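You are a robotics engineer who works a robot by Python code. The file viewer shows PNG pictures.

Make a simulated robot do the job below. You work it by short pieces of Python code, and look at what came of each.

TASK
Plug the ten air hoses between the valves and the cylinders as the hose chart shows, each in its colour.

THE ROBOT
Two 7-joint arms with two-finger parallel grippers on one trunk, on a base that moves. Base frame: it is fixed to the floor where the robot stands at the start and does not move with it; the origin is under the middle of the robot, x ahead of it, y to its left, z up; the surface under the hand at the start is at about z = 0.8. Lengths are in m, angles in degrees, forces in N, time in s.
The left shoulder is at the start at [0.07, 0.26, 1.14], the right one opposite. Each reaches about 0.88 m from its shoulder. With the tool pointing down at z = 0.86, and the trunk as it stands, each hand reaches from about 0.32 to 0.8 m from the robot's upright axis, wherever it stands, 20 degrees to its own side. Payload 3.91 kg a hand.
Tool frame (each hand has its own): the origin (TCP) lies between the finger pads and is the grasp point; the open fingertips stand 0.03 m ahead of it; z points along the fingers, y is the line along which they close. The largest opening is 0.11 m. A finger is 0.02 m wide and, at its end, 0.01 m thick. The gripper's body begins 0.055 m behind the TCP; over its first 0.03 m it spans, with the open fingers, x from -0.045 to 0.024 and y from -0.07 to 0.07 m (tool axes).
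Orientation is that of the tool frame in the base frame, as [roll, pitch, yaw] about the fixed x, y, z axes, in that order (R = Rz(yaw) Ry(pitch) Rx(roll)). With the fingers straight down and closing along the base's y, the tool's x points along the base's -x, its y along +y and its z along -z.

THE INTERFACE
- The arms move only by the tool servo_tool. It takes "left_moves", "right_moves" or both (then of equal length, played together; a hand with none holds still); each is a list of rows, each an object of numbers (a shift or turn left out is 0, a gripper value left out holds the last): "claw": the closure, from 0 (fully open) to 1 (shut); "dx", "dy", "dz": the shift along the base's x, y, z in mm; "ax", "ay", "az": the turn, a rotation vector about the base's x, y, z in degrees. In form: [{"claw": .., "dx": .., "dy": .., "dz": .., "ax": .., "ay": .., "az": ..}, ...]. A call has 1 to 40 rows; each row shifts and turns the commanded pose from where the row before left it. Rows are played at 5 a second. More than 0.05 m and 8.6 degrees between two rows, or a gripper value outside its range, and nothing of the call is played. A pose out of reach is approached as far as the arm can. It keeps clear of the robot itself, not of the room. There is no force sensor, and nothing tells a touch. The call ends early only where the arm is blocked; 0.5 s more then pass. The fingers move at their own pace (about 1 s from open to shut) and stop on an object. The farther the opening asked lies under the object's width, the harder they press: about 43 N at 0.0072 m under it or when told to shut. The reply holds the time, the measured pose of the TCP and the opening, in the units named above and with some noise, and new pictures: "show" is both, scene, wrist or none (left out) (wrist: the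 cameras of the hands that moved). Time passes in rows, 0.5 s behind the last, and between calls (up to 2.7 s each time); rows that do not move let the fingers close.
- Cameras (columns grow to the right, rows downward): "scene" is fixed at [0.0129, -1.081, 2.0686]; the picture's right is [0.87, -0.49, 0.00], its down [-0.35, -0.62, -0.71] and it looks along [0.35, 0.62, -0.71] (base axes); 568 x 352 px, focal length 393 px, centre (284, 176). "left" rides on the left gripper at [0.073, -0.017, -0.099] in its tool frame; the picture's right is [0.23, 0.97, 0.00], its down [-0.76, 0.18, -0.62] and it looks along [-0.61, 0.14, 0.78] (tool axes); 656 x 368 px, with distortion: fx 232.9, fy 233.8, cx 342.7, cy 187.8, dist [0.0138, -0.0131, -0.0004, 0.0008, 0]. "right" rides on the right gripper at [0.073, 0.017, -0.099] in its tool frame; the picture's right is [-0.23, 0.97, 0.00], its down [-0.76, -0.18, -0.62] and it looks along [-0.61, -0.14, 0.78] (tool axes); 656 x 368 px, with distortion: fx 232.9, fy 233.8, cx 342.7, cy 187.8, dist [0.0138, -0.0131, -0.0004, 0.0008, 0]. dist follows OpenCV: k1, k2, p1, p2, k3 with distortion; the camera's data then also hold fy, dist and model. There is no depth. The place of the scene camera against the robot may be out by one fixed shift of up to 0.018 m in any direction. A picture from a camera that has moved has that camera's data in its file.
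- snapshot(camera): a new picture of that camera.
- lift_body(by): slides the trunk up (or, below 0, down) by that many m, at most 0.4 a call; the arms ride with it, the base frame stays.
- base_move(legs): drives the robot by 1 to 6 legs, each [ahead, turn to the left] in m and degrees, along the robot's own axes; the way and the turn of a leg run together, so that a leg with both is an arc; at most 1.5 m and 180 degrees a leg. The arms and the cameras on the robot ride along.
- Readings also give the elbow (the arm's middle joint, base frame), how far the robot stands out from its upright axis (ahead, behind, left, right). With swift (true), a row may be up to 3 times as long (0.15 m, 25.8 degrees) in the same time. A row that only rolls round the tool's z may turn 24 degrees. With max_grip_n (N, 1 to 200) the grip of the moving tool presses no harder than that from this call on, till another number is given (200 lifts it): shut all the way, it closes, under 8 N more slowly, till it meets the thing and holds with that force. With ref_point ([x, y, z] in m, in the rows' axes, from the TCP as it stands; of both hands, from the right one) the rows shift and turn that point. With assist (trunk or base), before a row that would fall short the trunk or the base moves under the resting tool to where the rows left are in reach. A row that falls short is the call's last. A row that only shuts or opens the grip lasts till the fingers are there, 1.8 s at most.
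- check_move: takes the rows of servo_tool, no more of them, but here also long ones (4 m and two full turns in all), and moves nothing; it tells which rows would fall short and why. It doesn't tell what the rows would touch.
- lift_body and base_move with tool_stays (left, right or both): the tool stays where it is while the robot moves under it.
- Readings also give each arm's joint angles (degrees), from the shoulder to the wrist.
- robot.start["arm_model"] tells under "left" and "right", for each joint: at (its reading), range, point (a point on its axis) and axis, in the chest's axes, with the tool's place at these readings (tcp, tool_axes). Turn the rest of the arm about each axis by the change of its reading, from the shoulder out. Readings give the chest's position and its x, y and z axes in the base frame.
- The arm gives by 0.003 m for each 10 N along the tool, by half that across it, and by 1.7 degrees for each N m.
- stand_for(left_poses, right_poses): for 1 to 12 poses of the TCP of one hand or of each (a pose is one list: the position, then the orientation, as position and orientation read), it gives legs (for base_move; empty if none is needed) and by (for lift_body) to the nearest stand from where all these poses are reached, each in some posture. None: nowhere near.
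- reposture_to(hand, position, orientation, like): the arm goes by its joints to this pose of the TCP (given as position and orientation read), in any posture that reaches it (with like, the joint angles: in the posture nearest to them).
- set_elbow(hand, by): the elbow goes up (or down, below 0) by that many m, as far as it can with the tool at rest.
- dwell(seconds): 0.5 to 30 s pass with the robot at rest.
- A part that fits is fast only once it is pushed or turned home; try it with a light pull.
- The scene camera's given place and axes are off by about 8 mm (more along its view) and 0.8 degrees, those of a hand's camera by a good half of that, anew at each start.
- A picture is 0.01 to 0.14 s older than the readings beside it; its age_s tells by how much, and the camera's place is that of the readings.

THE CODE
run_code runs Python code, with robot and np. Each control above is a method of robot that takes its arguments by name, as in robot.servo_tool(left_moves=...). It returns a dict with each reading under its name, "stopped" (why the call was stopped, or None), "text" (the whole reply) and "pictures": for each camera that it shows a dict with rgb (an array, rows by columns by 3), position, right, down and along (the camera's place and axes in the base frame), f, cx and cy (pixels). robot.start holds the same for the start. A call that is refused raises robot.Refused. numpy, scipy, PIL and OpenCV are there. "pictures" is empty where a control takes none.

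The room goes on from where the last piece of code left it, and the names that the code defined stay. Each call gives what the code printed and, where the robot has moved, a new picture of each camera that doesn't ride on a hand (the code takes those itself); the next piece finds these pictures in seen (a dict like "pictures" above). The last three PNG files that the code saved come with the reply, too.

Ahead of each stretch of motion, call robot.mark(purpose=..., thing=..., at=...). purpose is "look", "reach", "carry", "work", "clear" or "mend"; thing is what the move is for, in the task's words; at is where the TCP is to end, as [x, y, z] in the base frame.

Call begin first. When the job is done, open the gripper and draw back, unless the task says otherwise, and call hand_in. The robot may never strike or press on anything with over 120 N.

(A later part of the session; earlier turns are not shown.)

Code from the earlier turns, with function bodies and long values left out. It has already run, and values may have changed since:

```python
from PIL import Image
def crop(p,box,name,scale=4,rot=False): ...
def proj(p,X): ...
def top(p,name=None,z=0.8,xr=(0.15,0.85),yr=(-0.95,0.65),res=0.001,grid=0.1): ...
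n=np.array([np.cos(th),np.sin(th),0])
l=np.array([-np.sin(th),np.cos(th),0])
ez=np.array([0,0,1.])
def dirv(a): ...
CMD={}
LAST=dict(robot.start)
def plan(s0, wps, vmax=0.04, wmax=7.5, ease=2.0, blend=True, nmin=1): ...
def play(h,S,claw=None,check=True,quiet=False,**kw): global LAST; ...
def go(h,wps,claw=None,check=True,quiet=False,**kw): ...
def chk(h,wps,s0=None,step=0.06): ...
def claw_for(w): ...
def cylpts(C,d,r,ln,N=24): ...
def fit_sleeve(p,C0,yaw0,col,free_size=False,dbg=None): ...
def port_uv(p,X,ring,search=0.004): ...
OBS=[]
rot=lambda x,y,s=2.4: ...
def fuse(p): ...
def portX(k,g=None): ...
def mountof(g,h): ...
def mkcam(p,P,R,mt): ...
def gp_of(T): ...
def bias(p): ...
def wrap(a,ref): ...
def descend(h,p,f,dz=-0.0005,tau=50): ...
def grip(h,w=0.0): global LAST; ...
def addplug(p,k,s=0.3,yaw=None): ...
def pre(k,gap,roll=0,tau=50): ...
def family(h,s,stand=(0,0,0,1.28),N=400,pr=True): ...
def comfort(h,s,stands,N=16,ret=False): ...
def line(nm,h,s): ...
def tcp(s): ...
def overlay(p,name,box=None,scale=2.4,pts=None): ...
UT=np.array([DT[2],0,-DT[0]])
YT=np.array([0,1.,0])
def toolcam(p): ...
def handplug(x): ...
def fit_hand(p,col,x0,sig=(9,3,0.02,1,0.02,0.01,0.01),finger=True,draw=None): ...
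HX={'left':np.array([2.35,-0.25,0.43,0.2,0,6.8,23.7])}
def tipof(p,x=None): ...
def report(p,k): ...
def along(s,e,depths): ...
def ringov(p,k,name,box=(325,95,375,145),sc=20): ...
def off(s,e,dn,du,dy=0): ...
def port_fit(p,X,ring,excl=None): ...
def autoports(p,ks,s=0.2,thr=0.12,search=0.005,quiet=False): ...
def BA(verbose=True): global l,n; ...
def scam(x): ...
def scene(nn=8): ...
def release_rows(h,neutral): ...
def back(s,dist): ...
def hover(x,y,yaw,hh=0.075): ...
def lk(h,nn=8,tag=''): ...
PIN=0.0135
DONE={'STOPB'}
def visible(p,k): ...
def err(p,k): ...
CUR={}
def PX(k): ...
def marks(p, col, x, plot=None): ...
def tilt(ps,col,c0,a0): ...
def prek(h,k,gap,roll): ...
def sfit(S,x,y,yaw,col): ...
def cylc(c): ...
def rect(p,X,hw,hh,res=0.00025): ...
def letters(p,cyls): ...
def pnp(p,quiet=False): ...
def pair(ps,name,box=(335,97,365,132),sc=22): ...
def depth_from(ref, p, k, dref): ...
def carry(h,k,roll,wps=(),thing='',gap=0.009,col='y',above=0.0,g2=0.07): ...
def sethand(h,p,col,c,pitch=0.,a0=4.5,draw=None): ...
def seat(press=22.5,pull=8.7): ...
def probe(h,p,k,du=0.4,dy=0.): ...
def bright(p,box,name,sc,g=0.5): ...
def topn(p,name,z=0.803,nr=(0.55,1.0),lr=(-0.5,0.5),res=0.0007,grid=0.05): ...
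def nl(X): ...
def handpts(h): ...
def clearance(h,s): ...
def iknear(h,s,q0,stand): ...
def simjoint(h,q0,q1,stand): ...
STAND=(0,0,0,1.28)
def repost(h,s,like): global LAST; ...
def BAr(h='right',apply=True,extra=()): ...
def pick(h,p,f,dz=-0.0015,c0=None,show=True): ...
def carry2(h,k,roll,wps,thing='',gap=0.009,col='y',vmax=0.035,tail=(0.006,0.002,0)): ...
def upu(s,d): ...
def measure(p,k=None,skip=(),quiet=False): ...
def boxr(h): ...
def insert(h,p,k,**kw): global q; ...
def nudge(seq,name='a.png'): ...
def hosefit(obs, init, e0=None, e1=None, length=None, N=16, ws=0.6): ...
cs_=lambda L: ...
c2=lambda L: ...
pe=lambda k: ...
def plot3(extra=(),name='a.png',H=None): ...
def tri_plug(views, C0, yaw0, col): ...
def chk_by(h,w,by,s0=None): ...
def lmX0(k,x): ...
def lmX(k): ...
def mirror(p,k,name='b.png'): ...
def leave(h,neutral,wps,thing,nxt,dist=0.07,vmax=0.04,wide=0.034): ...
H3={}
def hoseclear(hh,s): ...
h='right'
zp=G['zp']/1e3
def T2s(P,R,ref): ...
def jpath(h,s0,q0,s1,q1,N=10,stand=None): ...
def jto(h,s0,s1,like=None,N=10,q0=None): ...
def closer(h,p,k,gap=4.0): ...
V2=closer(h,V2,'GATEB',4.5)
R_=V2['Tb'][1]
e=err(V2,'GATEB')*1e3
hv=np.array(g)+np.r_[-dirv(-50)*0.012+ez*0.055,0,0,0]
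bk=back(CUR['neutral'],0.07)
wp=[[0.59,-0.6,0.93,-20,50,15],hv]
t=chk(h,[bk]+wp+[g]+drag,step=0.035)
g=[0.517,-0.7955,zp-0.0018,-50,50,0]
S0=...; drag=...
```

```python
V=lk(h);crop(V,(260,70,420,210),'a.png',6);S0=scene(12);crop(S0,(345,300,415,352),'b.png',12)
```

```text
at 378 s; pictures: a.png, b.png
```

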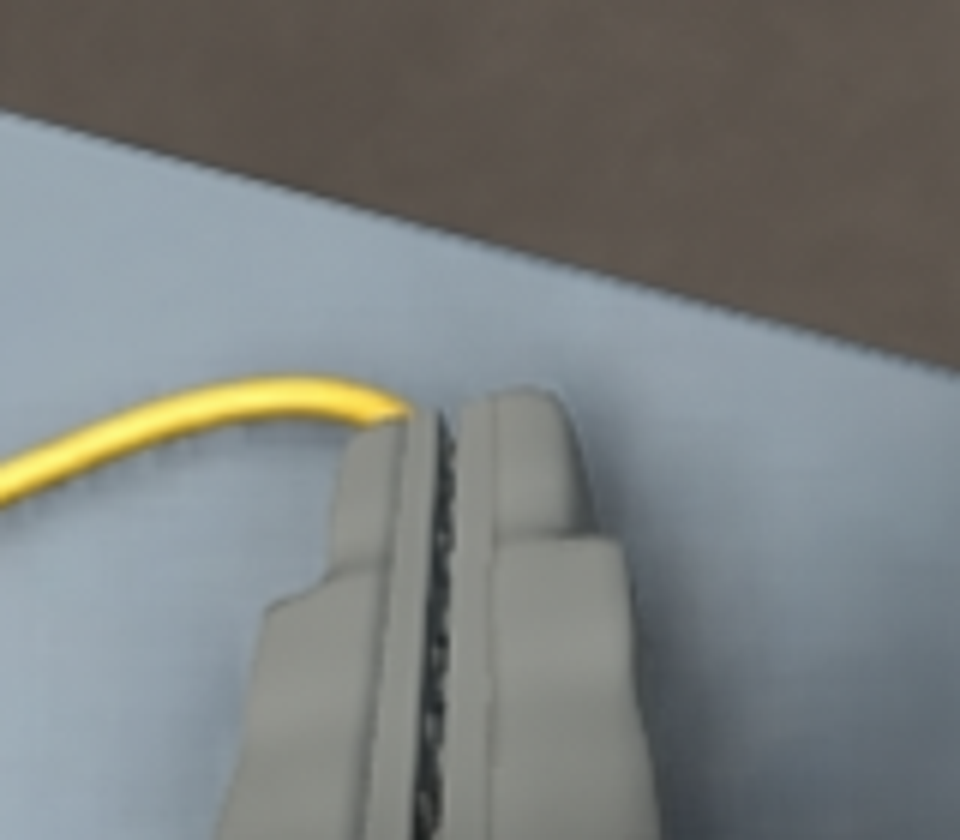

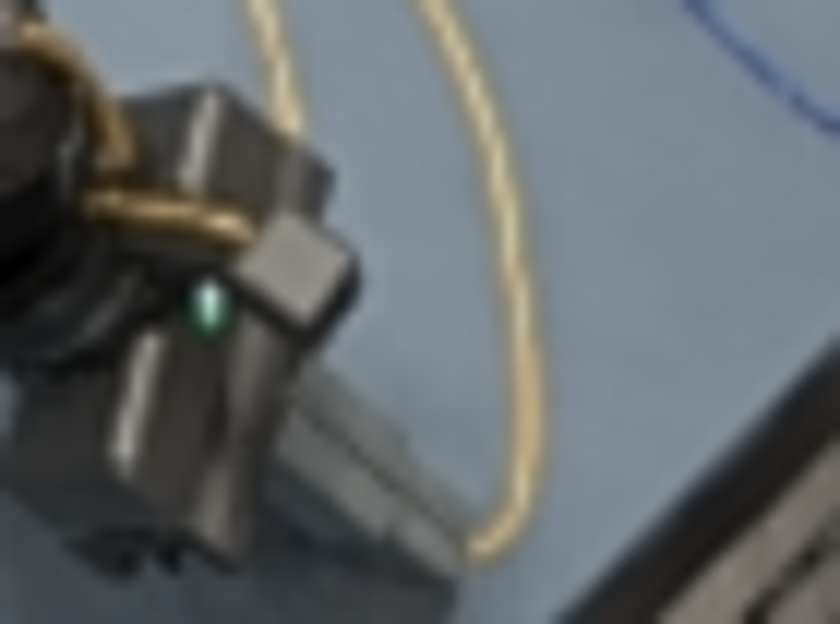

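```python
drag=[[0.485,-0.78,0.812,-47,50,0],[0.34,-0.69,0.808,-38,46,0]]
robot.mark(purpose='carry',thing='yellow hose for valve 5B, to where its plugs can be gripped',at=tcp(drag[-1]))
go(h,drag,vmax=0.03)
S0=scene();top(S0,'a.png',z=0.806,xr=(0.15,0.8),yr=(-0.9,0.1),res=0.0008,grid=0.05);V=lk(h);overlay(V,'b.png',scale=2)
```

```text
right t 380.0 err mm [ 1.8 -1.9 -0.1] deg [0.12 0.04 0.07] open 0.0001 q [-11  87 -56 100  19 -38 -68] elb [ 0.08 -0.63  1.23] chest [-0.0002, 0.0008, 1.2805] stop None
at 380 s; pictures: scene, a.png, b.png
```

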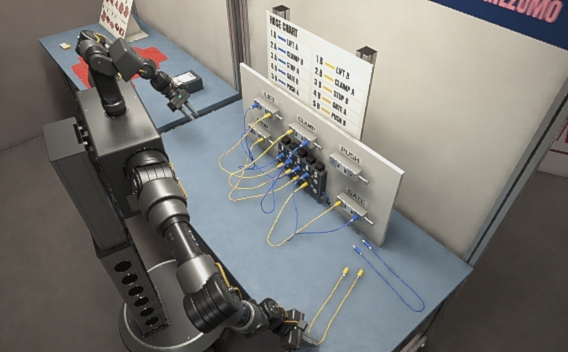

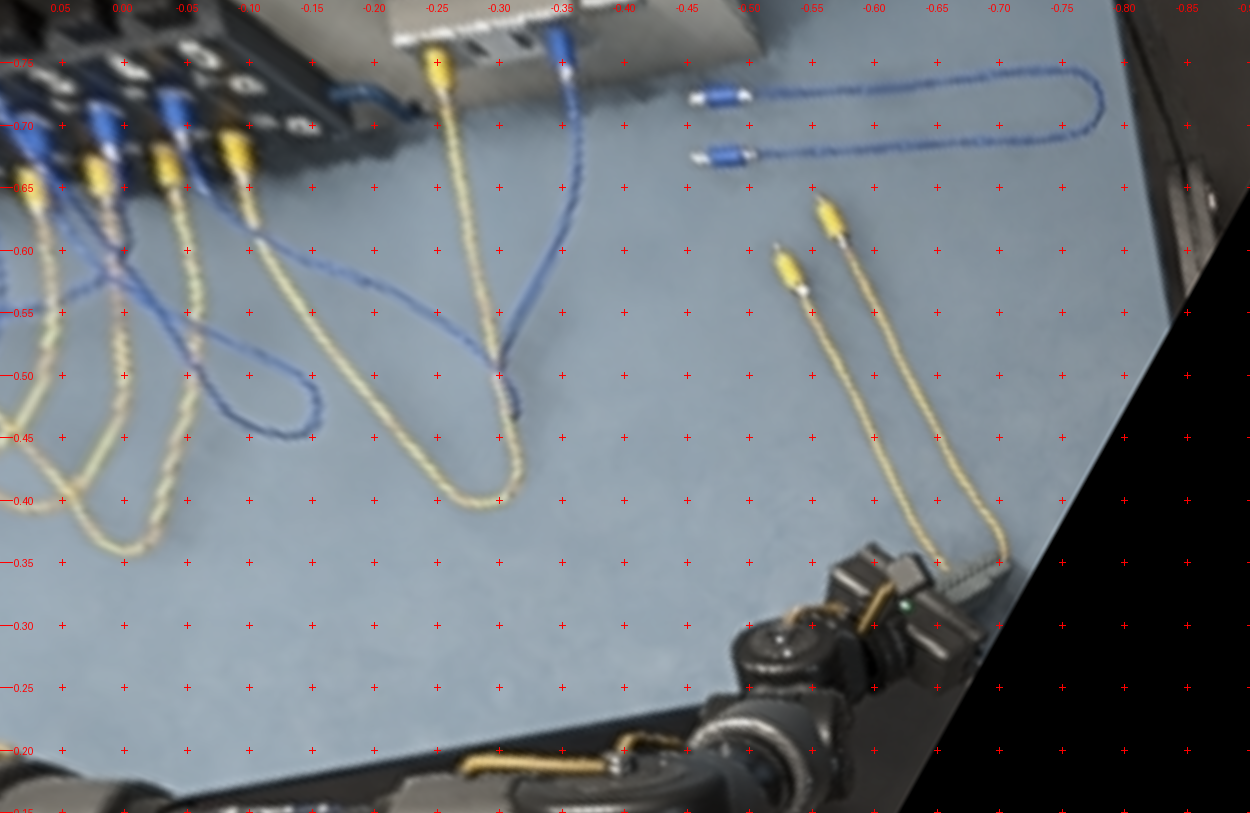

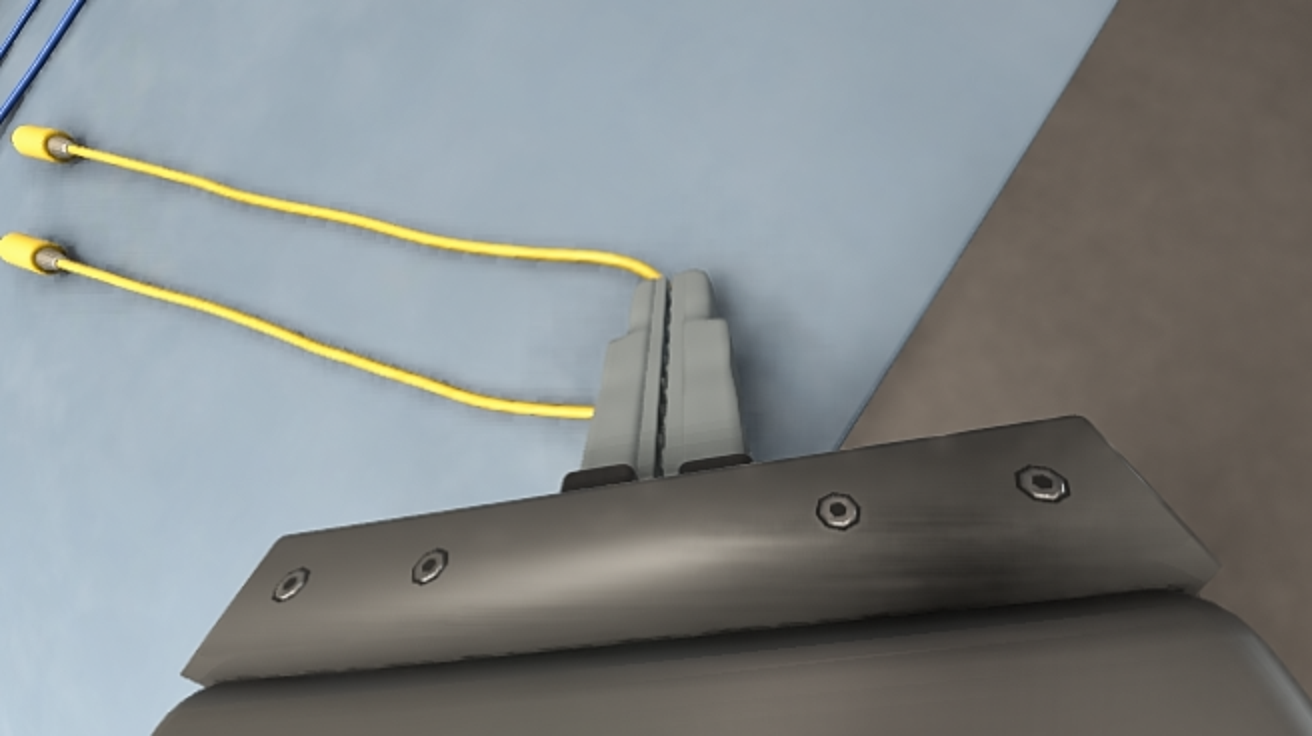

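```python
s=CMD[h].copy();C0=sfit(S0,0.586,-0.531,29,'y');hv=hover(C0[0],C0[1],29,0.065)
up=s+[0.003,0.005,0.05,4,0,0];wp=[up,[0.47,-0.61,0.885,-3,48,8],hv]
t=chk(h,wp+[[*C0,29,50,0]],step=0.035);print(t)
if 'every row' in t:
    robot.mark(purpose='clear',thing='yellow hose for valve 5B',at=tcp(up))
    play(h,np.array([s]),[claw_for(0.026)],quiet=True)
    robot.mark(purpose='reach',thing='yellow hose plug for valve 5B',at=tcp([*C0,29,50,0]))
    S=plan(CMD[h],wp);play(h,S,np.where(np.arange(len(S))<3,claw_for(0.026),claw_for(0.034)))
    V=lk(h);f=fit_sleeve(V,C0,29,'y');f['col']='y';print(f);overlay(V,'a.png',scale=2)
```

```text
every row is in reach
right t 383.6 err mm [ 3.1 -1.   0.9] deg [-0.01 -0.24  0.25] open 0.034 q [  27   69  -44   76  -29   14 -123] elb [ 0.16 -0.61  1.15] chest [-0.0002, 0.0008, 1.2805] stop None
{'C': array([ 0.5825, -0.5271,  0.806 ]), 'yaw': np.float64(26.950805092889894), 'r': np.float64(0.007022022273908963), 'ln': np.float64(0.024038080795335974), 'uv': array([344.5614, 170.5579]), 'rms': np.float64(0.08901011109360756), 'col': 'y'}
at 384 s; pictures: scene, a.png
```

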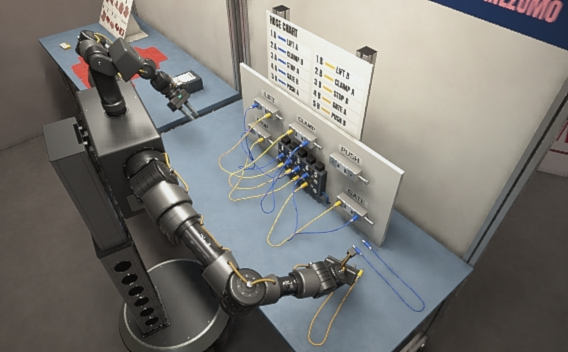

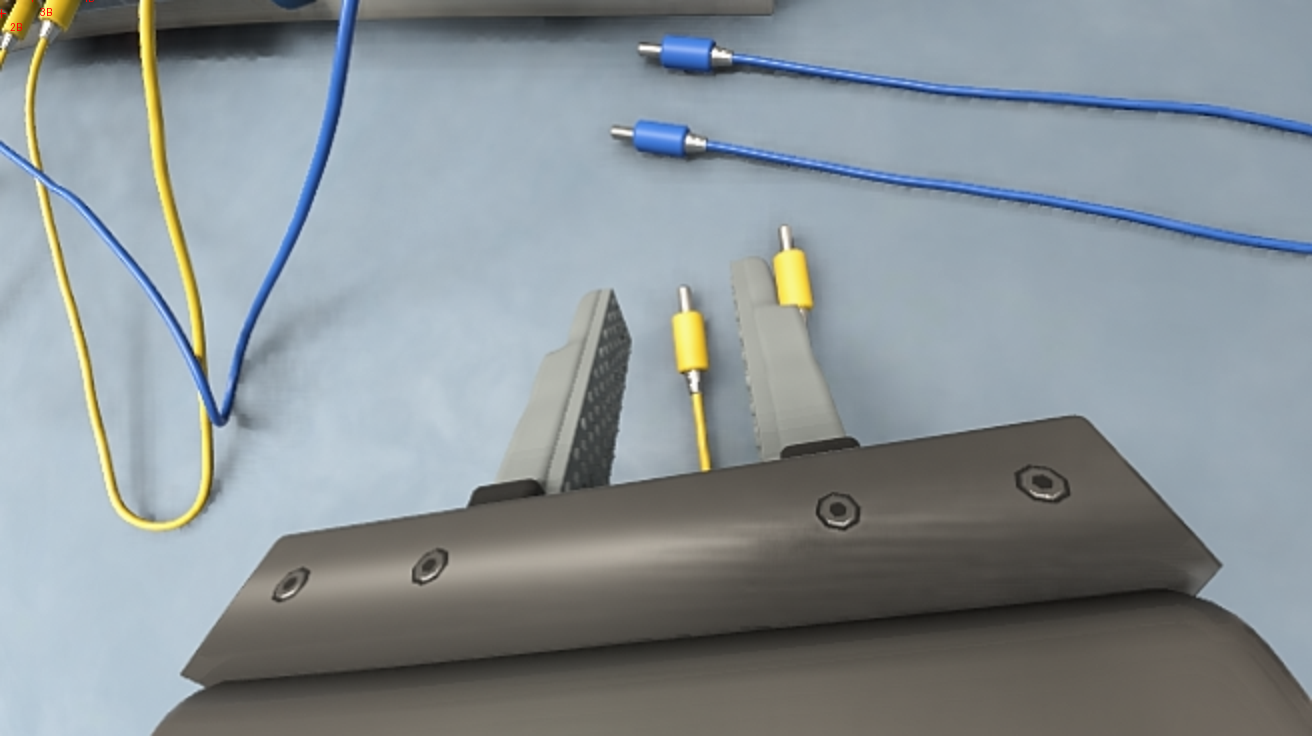

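```python
H3['B1']=hosefit([(V,c2([(0,142),(60,195),(120,260),(170,330),(205,395),(220,425),(235,385),(255,310),(300,215),(335,110),(350,10)])),
  (S0,proj(S0,np.array([[0.66,-0.06,.806],[0.612,-0.105,.806],[0.59,-0.15,.806],[0.57,-0.21,.806],[0.535,-0.27,.806],[0.50,-0.302,.806],[0.468,-0.315,.806],[0.55,-0.317,.806],[0.60,-0.343,.806],[0.65,-0.36,.806],[0.70,-0.36,.806]])))],
  [pe('4A'),[0.56,-0.18,0.89],[0.52,-0.27,0.85],[0.45,-0.335,0.84],[0.52,-0.38,0.86],[0.6,-0.43,0.9],pe('GATEB')],(pe('4A'),-n),(pe('GATEB'),n),length=0.61,ws=0.6)
print(np.c_[H3['B1']@n,H3['B1']@l,H3['B1'][:,2]][::12].round(3))
BACK=0.0055
Va,Vb=pick(h,V,f);Image.open('a.png').save('c.png')
x=HX[h];rl=25
w=[CMD[h]+[-0.03,0.0,0.09,-2,0,3],[0.53,-0.38,0.975,15,50,15],upu(prek(h,'5B',0.06,rl),0.10),upu(prek(h,'5B',0.026,rl),0.03)]
S=plan(CMD[h],w+[prek(h,'5B',-0.013,rl)]);print([min(hoseclear(h,a)['B1'].values()) for a in S],hoseclear(h,S[-1])['B1'])
if abs(x[4])<2.5 and 3.8<x[0]<8 and abs(x[3])<2 and LAST['right_opening']>0.011:
    V2=carry2(h,'5B',rl,w,'yellow hose plug to valve 5B')
    if V2: mirror(V2,'5B')
```

```text
rms px 0.76 len 0.612
[[ 0.586 -0.249  0.924]
 [ 0.551 -0.256  0.918]
 [ 0.523 -0.276  0.904]
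 [ 0.51  -0.306  0.888]
 [ 0.495 -0.336  0.876]
 [ 0.475 -0.365  0.865]
 [ 0.45  -0.389  0.851]
 [ 0.421 -0.402  0.836]
 [ 0.382 -0.406  0.825]
 [ 0.357 -0.41   0.82 ]
 [ 0.395 -0.422  0.83 ]
 [ 0.424 -0.429  0.852]
 [ 0.454 -0.448  0.857]
 [ 0.483 -0.47   0.867]
 [ 0.507 -0.494  0.883]
 [ 0.533 -0.514  0.901]
 [ 0.564 -0.526  0.916]]
right t 385.1 err mm [ 2.4 -2.   2.4] deg [ 0.18 -0.36  0.05] open 0.0344 q [  25   62  -46   68  -24   14 -127] elb [ 0.17 -0.58  1.11] chest [-0.0002, 0.0006, 1.2794] stop None
right t 385.9 err mm [ 2.3 -1.5  2. ] deg [ 0.09 -0.18  0.05] open 0.0122 q [  25   62  -46   68  -24   14 -127] elb [ 0.17 -0.58  1.11] chest [-0.0011, 0.0006, 1.2807] stop None
from readings [ 6.93 -0.98 -0.7 ]
tilt [ 0.46 -1.17] a [5.39 6.67]
hand [ 6.38  0.01 -0.23 -0.02 -0.36  6.95 24.15] 0.057
[115, 105, 96, 84, 81, 82, 78, 80, 90, 88, 64, 37, 23, 7, 1] {'f': 29, 'b': 1, 'w': 34, 'c': 84}
right t 390.4 err mm [ 0.9 -1.5 -1.7] deg [-0.03  0.07  0.21] open 0.0122 q [ 30  39 -46  98 -26 -32 -91] elb [ 0.24 -0.48  1.02] chest [0.0, 0.0003, 1.2805] stop None
179 ['5A[-1.1  2.5]q0.06r3.77', '5B[-0.9  1.7]q0.17r3.77']
   pnp e [ 0.94 -0.7  -0.03  0.    0.   -0.01] n 2 rms 0.06 sd_u 0.31
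hand [ 6.68 -0.09 -0.23 -0.2  -0.36  6.92 23.72] 0.063
5B port-tip n 6.93 u -0.43 y -3.05 | axis l 0.39 z 0.02
at 390 s; pictures: scene, c.png, a.png, b.png
```

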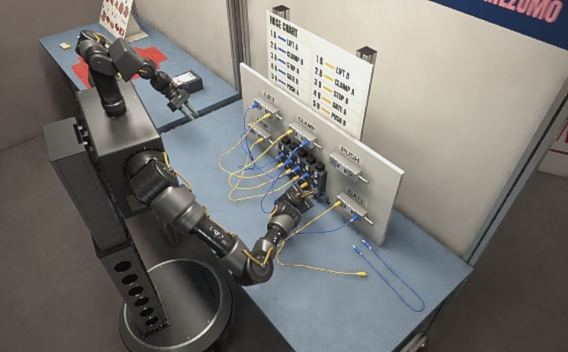

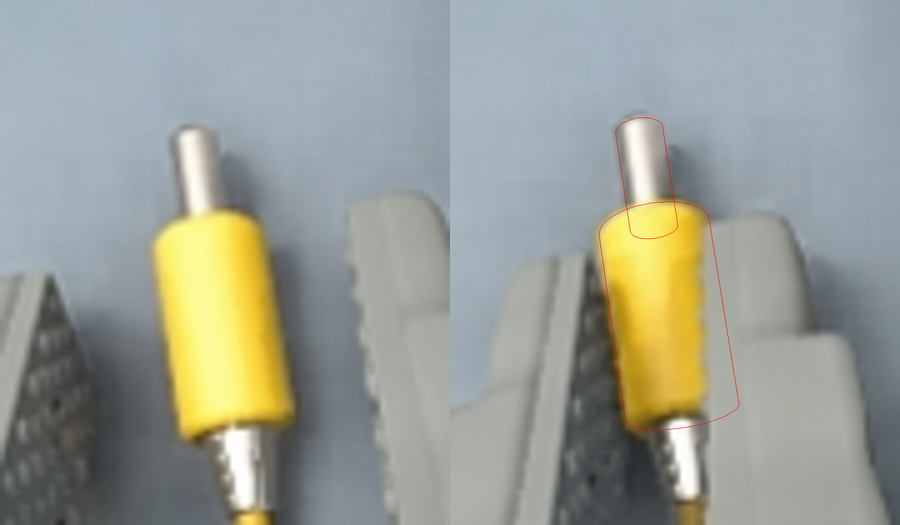

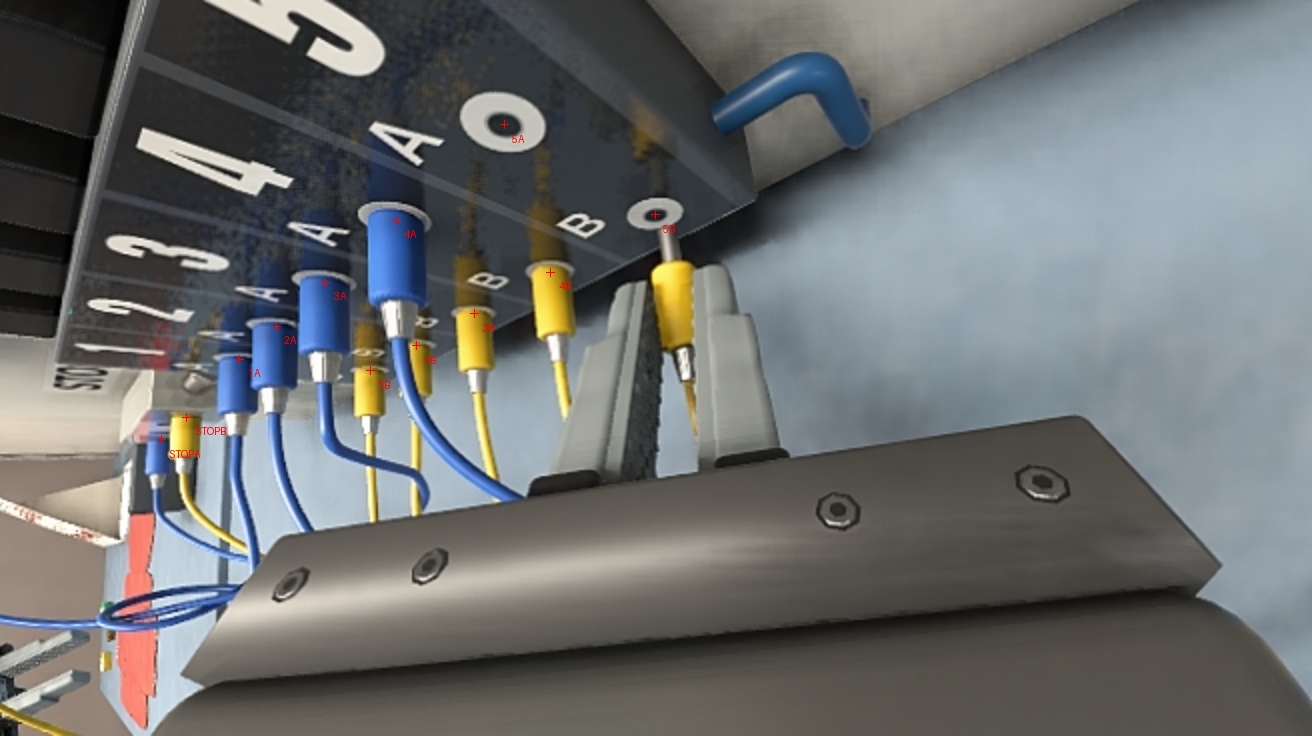

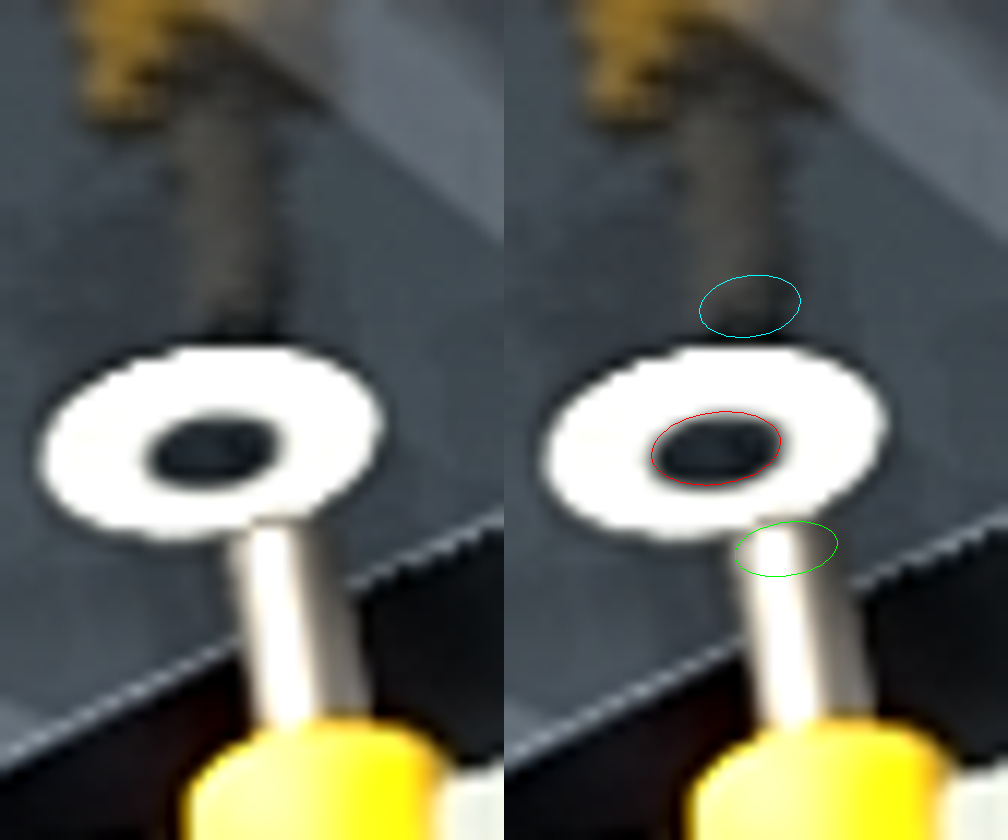

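```python
def masked(p,k):
    C,d=handplug(HX[p['h']]);ex=proj(toolcam(p),cylpts(C+d*(0.012+PIN/2+0.0004),d,0.0032,PIN+0.0008,48))
    f_=port_fit(p,portX(k),k[0].isdigit(),excl=ex);OBS[:]=[o for o in OBS if not(o[0]==p['id'] and o[1]==k)]
    print('masked',(f_['uv']-proj(p,portX(k))).round(2),round(f_['q'],2))
    if f_['q']<0.16: OBS.append((p['id'],k,f_['uv'],0.07*max(1,f_['q']/0.05)))
    pnp(p);return err(p,k)
masked(V2,'5B')
V2=closer(h,V2,'5B',5.0);e=masked(V2,'5B')*1e3;R_=V2['Tb'][1]
if np.hypot(e@R_@UT,e@R_@YT)<1.4: insert(h,V2,'5B',du=0.25)
S0=scene();top(S0,'a.png',z=0.806,xr=(0.15,0.8),yr=(-0.9,0.1),res=0.0008,grid=0.05)
```

```text
masked [-0.01  0.05] 0.1
   pnp e [ 0.96 -0.69 -0.05 -0.   -0.   -0.01] n 2 rms 0.1 sd_u 0.23
5B port-tip n 6.91 u -0.42 y -3.05 | axis l 0.39 z 0.02
5B port-tip n 6.91 u -0.42 y -3.05 | axis l 0.39 z 0.02
right t 391.0 err mm [ 0.4 -1.3 -0. ] deg [-0.03  0.07  0.21] open 0.0122 q [ 30  38 -46  98 -26 -33 -91] elb [ 0.25 -0.48  1.02] chest [0.0001, 0.0004, 1.2805] stop None
   pnp e [ 0.61 -1.52 -0.88  0.    0.01 -0.01] n 1 rms 0.07 sd_u 0.78
5B port-tip n 5.67 u -0.31 y 0.21 | axis l 0.36 z 0.08
masked [-0.06 -0.01] 0.1
   pnp e [ 0.56 -1.59 -0.84  0.    0.01 -0.01] n 2 rms 0.05 sd_u 0.23
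5B port-tip n 5.73 u -0.38 y 0.17 | axis l 0.36 z 0.08
5B port-tip n 5.73 u -0.38 y 0.17 | axis l 0.36 z 0.08
right t 392.5 err mm [ 0.5 -0.9 -0.7] deg [-0.11  0.3   0.37] open 0.0122 q [ 32  37 -46  96 -27 -32 -91] elb [ 0.25 -0.47  1.02] chest [-0.0004, -0.0002, 1.2804] stop None
   pnp e [ 0.46 -0.7  -0.49  0.    0.01 -0.01] n 1 rms 0.06 sd_u 0.62
5B port-tip n -4.23 u 0.85 y 0.37 | axis l 0.51 z -0.20
   pnp e [ 0.82 -1.56 -0.98  0.    0.01 -0.01] n 1 rms 0.1 sd_u 0.98
5B port-tip n -13.37 u 0.56 y 0.16 | axis l 0.70 z -0.41
right t 395.1 err mm [ 3.6 -0.2 -0.5] deg [0.07 0.14 0.28] open 0.0122 q [ 32  37 -46  95 -26 -31 -91] elb [ 0.26 -0.47  1.02] chest [0.0026, 0.0001, 1.2811] stop None
   pnp e [ 1.81 -1.48 -0.53  0.01  0.01 -0.01] n 1 rms 0.1 sd_u 0.93
5B port-tip n -13.36 u 0.80 y 0.33 | axis l 0.38 z -0.02
depth pressed 13.37 pulled 13.36 HOLDS
at 395 s; pictures: scene, b.png, c.png, a.png
```

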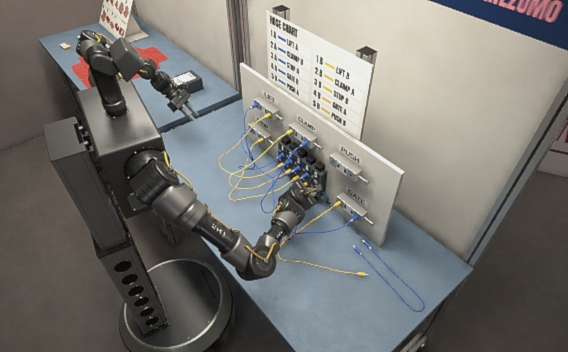

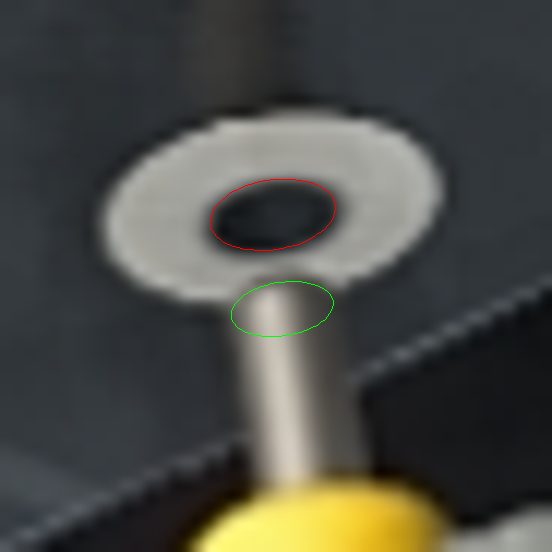

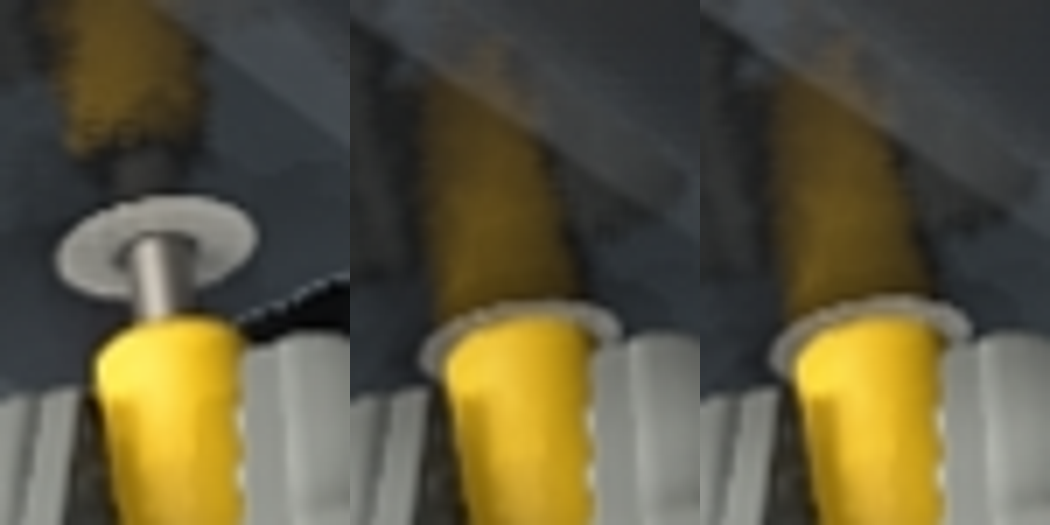

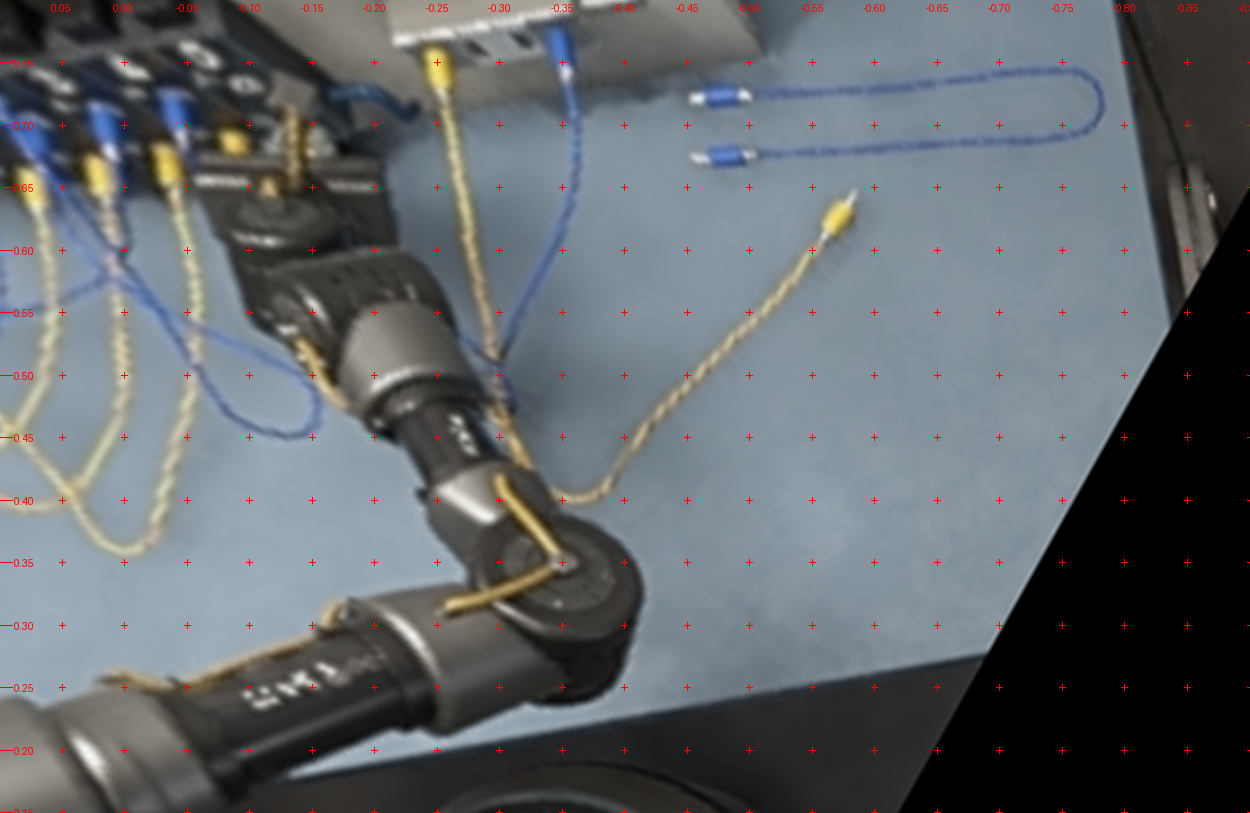

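```python
OPEN=0.028
C0=sfit(S0,0.628,-0.571,-38,'y');hv=hover(C0[0],C0[1],-38,0.06);bk=back(CUR['neutral'],0.085)
wp=[[0.565,-0.30,0.975,0,52,20],[0.585,-0.46,0.955,-22,52,10],hv]
S=plan(CUR['neutral'],[bk]+wp);print([min(hoseclear(h,a)['B1'].values()) for a in S],hoseclear(h,[*C0,-38,50,0])['B1'])
t=chk(h,[bk]+wp+[[*C0,-38,50,0]],step=0.035);print(t)
if 'every row' in t:
    leave(h,CUR['neutral'],wp,'yellow hose plug in valve 5B',('reach','yellow hose plug for PUSH B'),dist=0.085)
    V=lk(h);f=fit_sleeve(V,C0,-38,'y');f['col']='y';print(f);overlay(V,'a.png',scale=2)
```

```text
[7, 21, 31, 54, 84, 87, 71, 64, 55, 45, 61, 50, 51, 53] {'f': 106, 'b': 54, 'w': 65, 'c': 114}
every row is in reach
right t 399.4 err mm [ 2.1 -2.1  2.1] deg [ 0.21 -0.04 -0.27] open 0.0344 q [ 31  55 -44  88 -22 -59 -79] elb [ 0.21 -0.56  1.09] chest [-0.0005, -0.0002, 1.281] stop None
{'C': array([ 0.6253, -0.568 ,  0.806 ]), 'yaw': np.float64(-36.9478987661674), 'r': np.float64(0.00693220207096825), 'ln': np.float64(0.023986568831218576), 'uv': array([350.1546, 170.9126]), 'rms': np.float64(0.061713669785140576), 'col': 'y'}
at 399 s; pictures: scene, a.png
```

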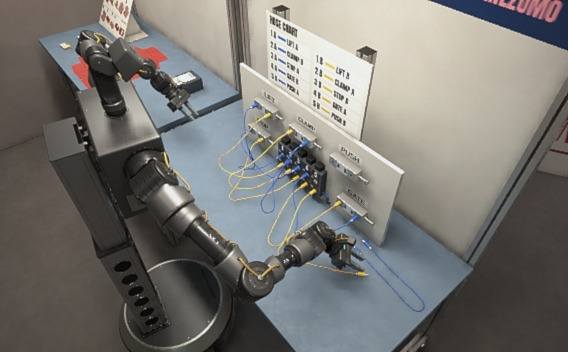

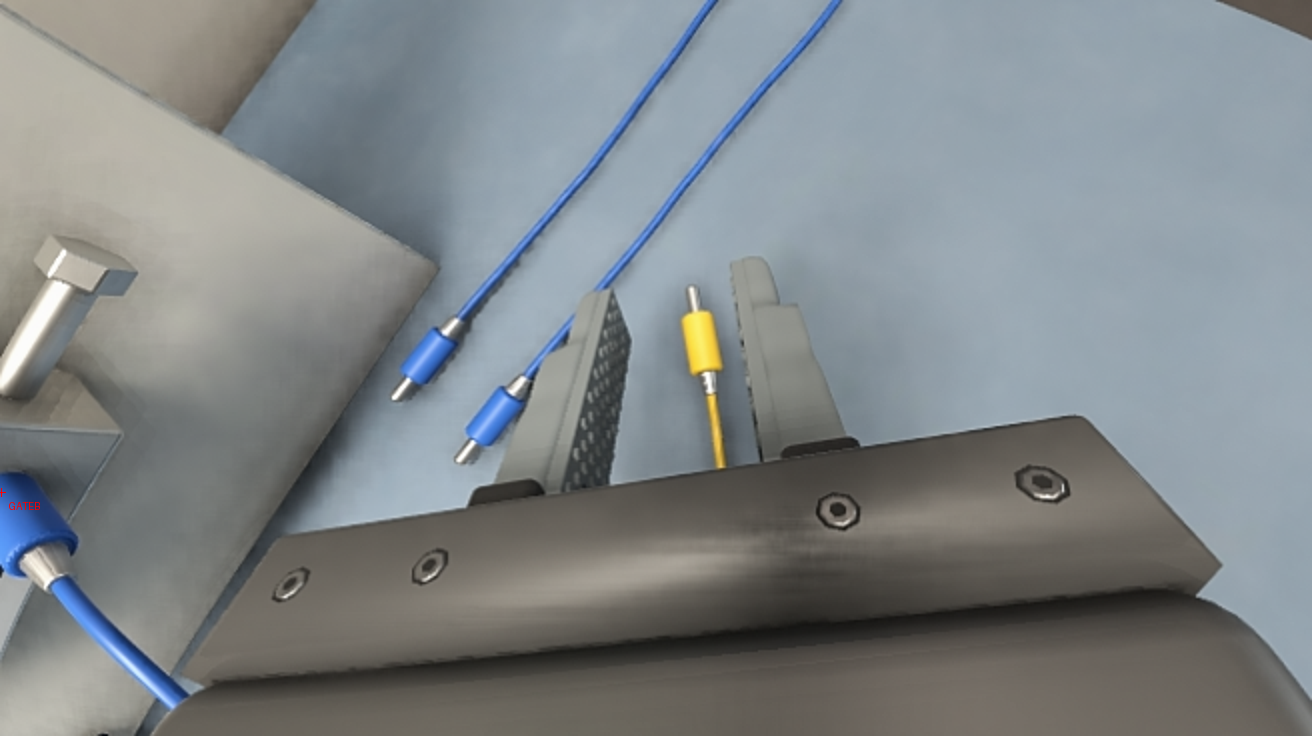

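```python
import inspect
print(h, f, CMD[h], DONE)
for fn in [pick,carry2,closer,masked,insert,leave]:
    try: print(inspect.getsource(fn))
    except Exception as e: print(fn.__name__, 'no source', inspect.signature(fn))
```

```text
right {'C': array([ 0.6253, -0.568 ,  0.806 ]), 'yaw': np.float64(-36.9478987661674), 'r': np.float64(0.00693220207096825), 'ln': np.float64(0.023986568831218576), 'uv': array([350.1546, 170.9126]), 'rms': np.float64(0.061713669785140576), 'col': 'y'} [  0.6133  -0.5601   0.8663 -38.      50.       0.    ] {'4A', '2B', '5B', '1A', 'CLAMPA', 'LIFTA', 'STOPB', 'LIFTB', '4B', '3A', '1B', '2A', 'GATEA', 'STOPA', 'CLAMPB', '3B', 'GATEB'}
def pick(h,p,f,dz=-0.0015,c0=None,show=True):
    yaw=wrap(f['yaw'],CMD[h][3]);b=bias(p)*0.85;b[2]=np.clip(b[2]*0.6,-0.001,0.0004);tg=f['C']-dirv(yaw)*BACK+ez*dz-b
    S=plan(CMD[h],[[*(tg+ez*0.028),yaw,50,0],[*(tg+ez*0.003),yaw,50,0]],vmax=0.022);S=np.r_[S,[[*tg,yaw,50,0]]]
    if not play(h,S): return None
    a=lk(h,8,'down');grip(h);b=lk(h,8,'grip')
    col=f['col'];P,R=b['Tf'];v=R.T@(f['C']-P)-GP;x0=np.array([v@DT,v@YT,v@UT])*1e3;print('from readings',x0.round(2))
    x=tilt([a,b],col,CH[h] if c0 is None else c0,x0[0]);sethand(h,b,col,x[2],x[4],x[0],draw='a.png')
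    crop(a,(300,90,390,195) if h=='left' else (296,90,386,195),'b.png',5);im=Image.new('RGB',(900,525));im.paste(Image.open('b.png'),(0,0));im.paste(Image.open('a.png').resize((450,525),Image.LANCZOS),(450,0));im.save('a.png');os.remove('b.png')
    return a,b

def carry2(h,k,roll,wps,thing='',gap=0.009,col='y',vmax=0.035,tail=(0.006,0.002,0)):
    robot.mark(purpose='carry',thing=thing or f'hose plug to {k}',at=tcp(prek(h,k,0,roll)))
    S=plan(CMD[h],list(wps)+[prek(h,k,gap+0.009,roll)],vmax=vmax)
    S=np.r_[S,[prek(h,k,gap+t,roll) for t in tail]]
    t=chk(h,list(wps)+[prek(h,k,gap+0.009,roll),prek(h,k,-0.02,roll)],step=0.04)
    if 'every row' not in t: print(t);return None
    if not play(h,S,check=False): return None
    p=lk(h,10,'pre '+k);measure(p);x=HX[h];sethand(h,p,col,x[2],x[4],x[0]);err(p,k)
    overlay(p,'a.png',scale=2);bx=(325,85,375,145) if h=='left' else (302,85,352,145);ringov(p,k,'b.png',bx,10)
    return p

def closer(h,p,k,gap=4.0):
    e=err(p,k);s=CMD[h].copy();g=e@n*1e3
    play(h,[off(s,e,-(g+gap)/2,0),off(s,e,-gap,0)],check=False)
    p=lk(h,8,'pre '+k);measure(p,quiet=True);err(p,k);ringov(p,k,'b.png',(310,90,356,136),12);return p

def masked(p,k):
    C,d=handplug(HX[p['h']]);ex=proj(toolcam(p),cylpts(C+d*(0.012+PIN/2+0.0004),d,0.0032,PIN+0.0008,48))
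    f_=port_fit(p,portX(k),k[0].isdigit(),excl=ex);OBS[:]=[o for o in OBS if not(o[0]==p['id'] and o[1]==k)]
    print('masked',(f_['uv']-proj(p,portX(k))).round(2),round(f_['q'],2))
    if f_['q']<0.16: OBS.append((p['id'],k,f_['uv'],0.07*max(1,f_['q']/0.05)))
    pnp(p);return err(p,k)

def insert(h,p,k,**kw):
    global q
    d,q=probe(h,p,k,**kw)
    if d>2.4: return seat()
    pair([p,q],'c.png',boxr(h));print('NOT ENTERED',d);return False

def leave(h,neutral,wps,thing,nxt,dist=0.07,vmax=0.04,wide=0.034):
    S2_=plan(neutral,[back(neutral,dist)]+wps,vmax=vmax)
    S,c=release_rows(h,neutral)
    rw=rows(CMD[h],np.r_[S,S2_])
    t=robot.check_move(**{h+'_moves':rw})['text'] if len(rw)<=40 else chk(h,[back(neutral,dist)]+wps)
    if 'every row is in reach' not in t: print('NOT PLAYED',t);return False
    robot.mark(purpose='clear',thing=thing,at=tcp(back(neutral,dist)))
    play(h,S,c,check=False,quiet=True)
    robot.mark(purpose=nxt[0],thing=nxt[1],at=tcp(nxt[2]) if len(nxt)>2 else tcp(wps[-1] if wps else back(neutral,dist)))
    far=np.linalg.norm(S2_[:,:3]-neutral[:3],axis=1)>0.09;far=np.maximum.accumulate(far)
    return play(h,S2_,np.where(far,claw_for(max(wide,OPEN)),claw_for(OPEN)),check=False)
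at 399 s; pictures: none, as the robot has not moved
```

```python
p=scene()
print(type(p))
Image.fromarray(p['rgb']).resize((1420,880),Image.LANCZOS).save('a.png')
Image.fromarray(V['rgb'].astype(np.uint8)).resize((1312,736),Image.LANCZOS).save('b.png')
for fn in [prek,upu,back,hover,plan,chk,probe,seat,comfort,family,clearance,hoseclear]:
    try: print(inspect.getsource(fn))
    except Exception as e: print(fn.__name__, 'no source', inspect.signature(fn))
```

```text
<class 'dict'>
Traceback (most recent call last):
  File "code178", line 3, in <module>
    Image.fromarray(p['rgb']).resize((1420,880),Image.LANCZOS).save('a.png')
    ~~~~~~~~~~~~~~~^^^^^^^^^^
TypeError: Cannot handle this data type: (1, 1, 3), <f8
at 399 s; pictures: none, as the robot has not moved
```

```python
u8=lambda a:np.clip(a,0,255).astype(np.uint8)
Image.fromarray(u8(p['rgb'])).resize((1420,880),Image.LANCZOS).save('a.png')
Image.fromarray(u8(V['rgb'])).resize((1312,736),Image.LANCZOS).save('b.png')
```

```text
at 399 s; pictures: a.png, b.png
```

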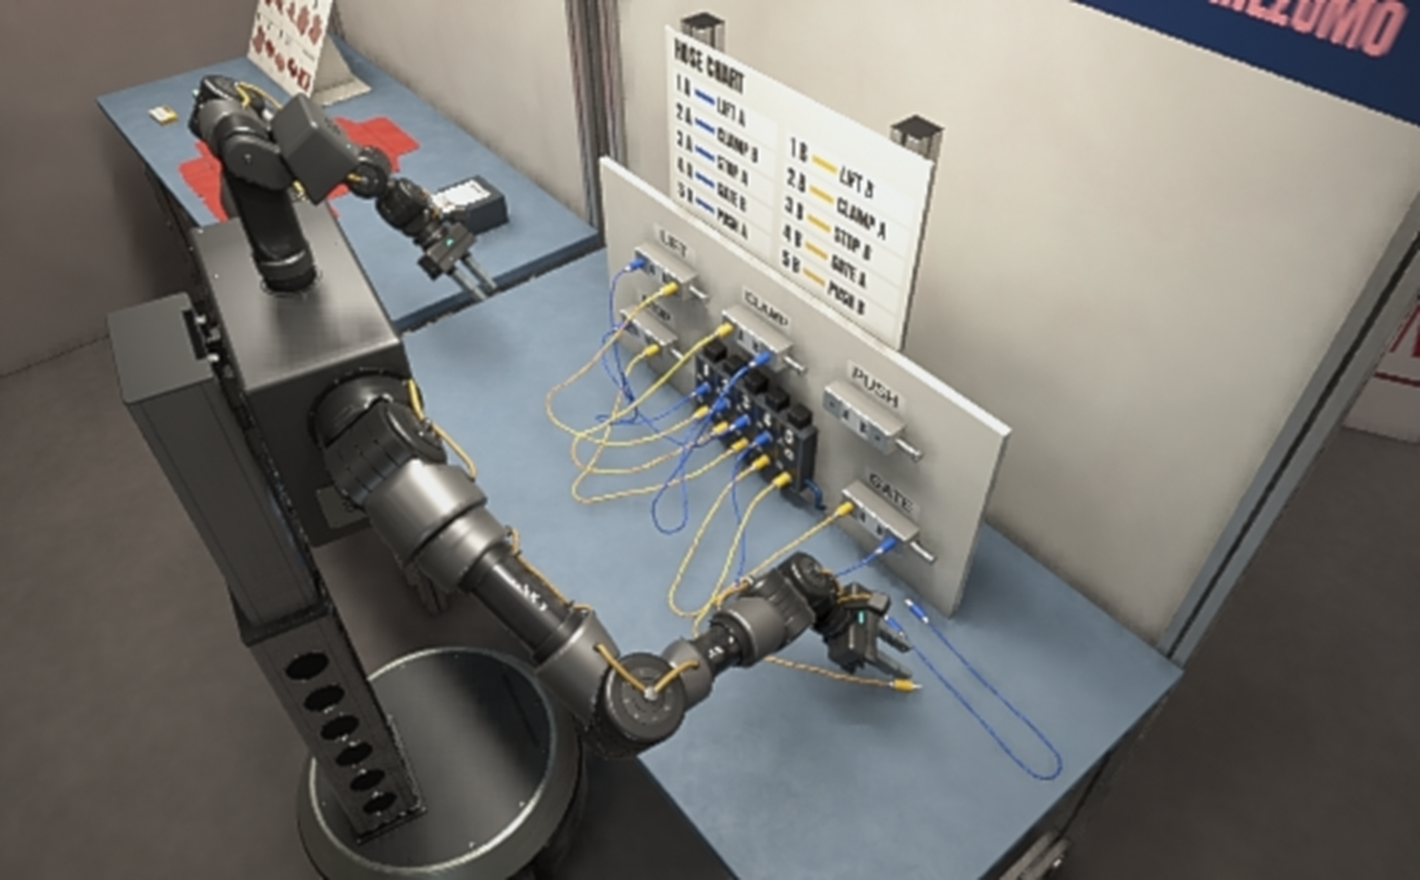

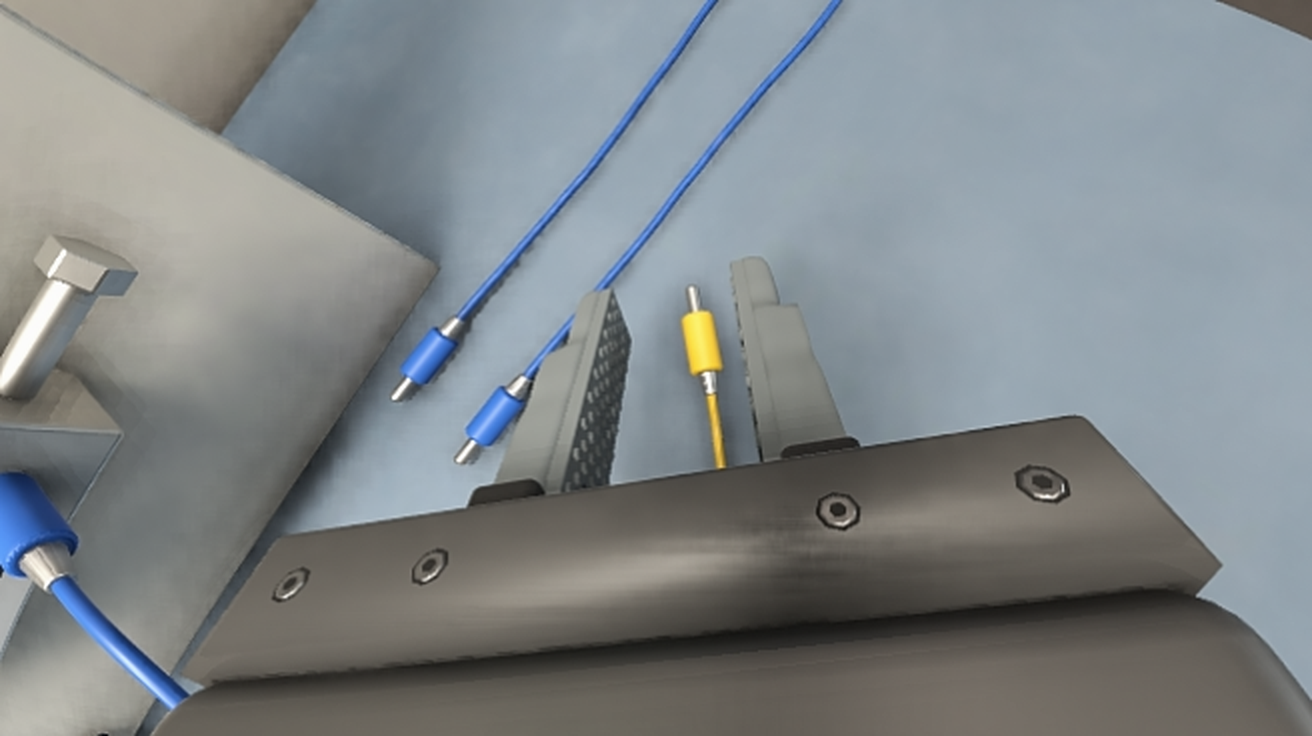

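```python
for k in ['PUSHB','PUSHA','5A']:
    print(k,[(rl,int(comfort(h,prek(h,k,0.0,rl),[STAND])[0]),int(comfort(h,prek(h,k,0.06,rl),[STAND])[0])) for rl in (0,10,20,30,40)])
robot.mark(purpose='reach',thing='free plug of the yellow hose from 5B',at=[0.6253,-0.568,0.806])
Va,Vb=pick(h,V,f)
print(HX[h])
```

```text
PUSHB [(0, 42, 34), (10, 45, 37), (20, 49, 40), (30, 53, 43), (40, 56, 47)]
PUSHA [(0, 37, 27), (10, 40, 28), (20, 42, 30), (30, 44, 33), (40, 47, 36)]
5A [(0, 35, 27), (10, 43, 35), (20, 49, 38), (30, 51, 40), (40, 54, 43)]
right t 401.0 err mm [ 1.3 -3.8  1.7] deg [ 0.14 -0.24 -0.25] open 0.0344 q [ 31  52 -52  78  -8 -52 -86] elb [ 0.22 -0.54  1.07] chest [0.0, 0.0011, 1.2811] stop None
right t 401.7 err mm [ 0.4 -3.5  1.1] deg [-0.06 -0.08  0.05] open 0.0124 q [ 31  52 -52  78  -8 -52 -86] elb [ 0.22 -0.55  1.07] chest [0.0001, 0.001, 1.281] stop None
from readings [ 5.33 -1.8   0.06]
tilt [0.55 0.55] a [4.94 4.44]
hand [ 4.08  0.04 -0.29  0.09  0.55  6.96 24.06] 0.066
[ 4.0758  0.0449 -0.2857  0.0925  0.5453  6.9556 24.0594]
at 402 s; pictures: scene, a.png
```

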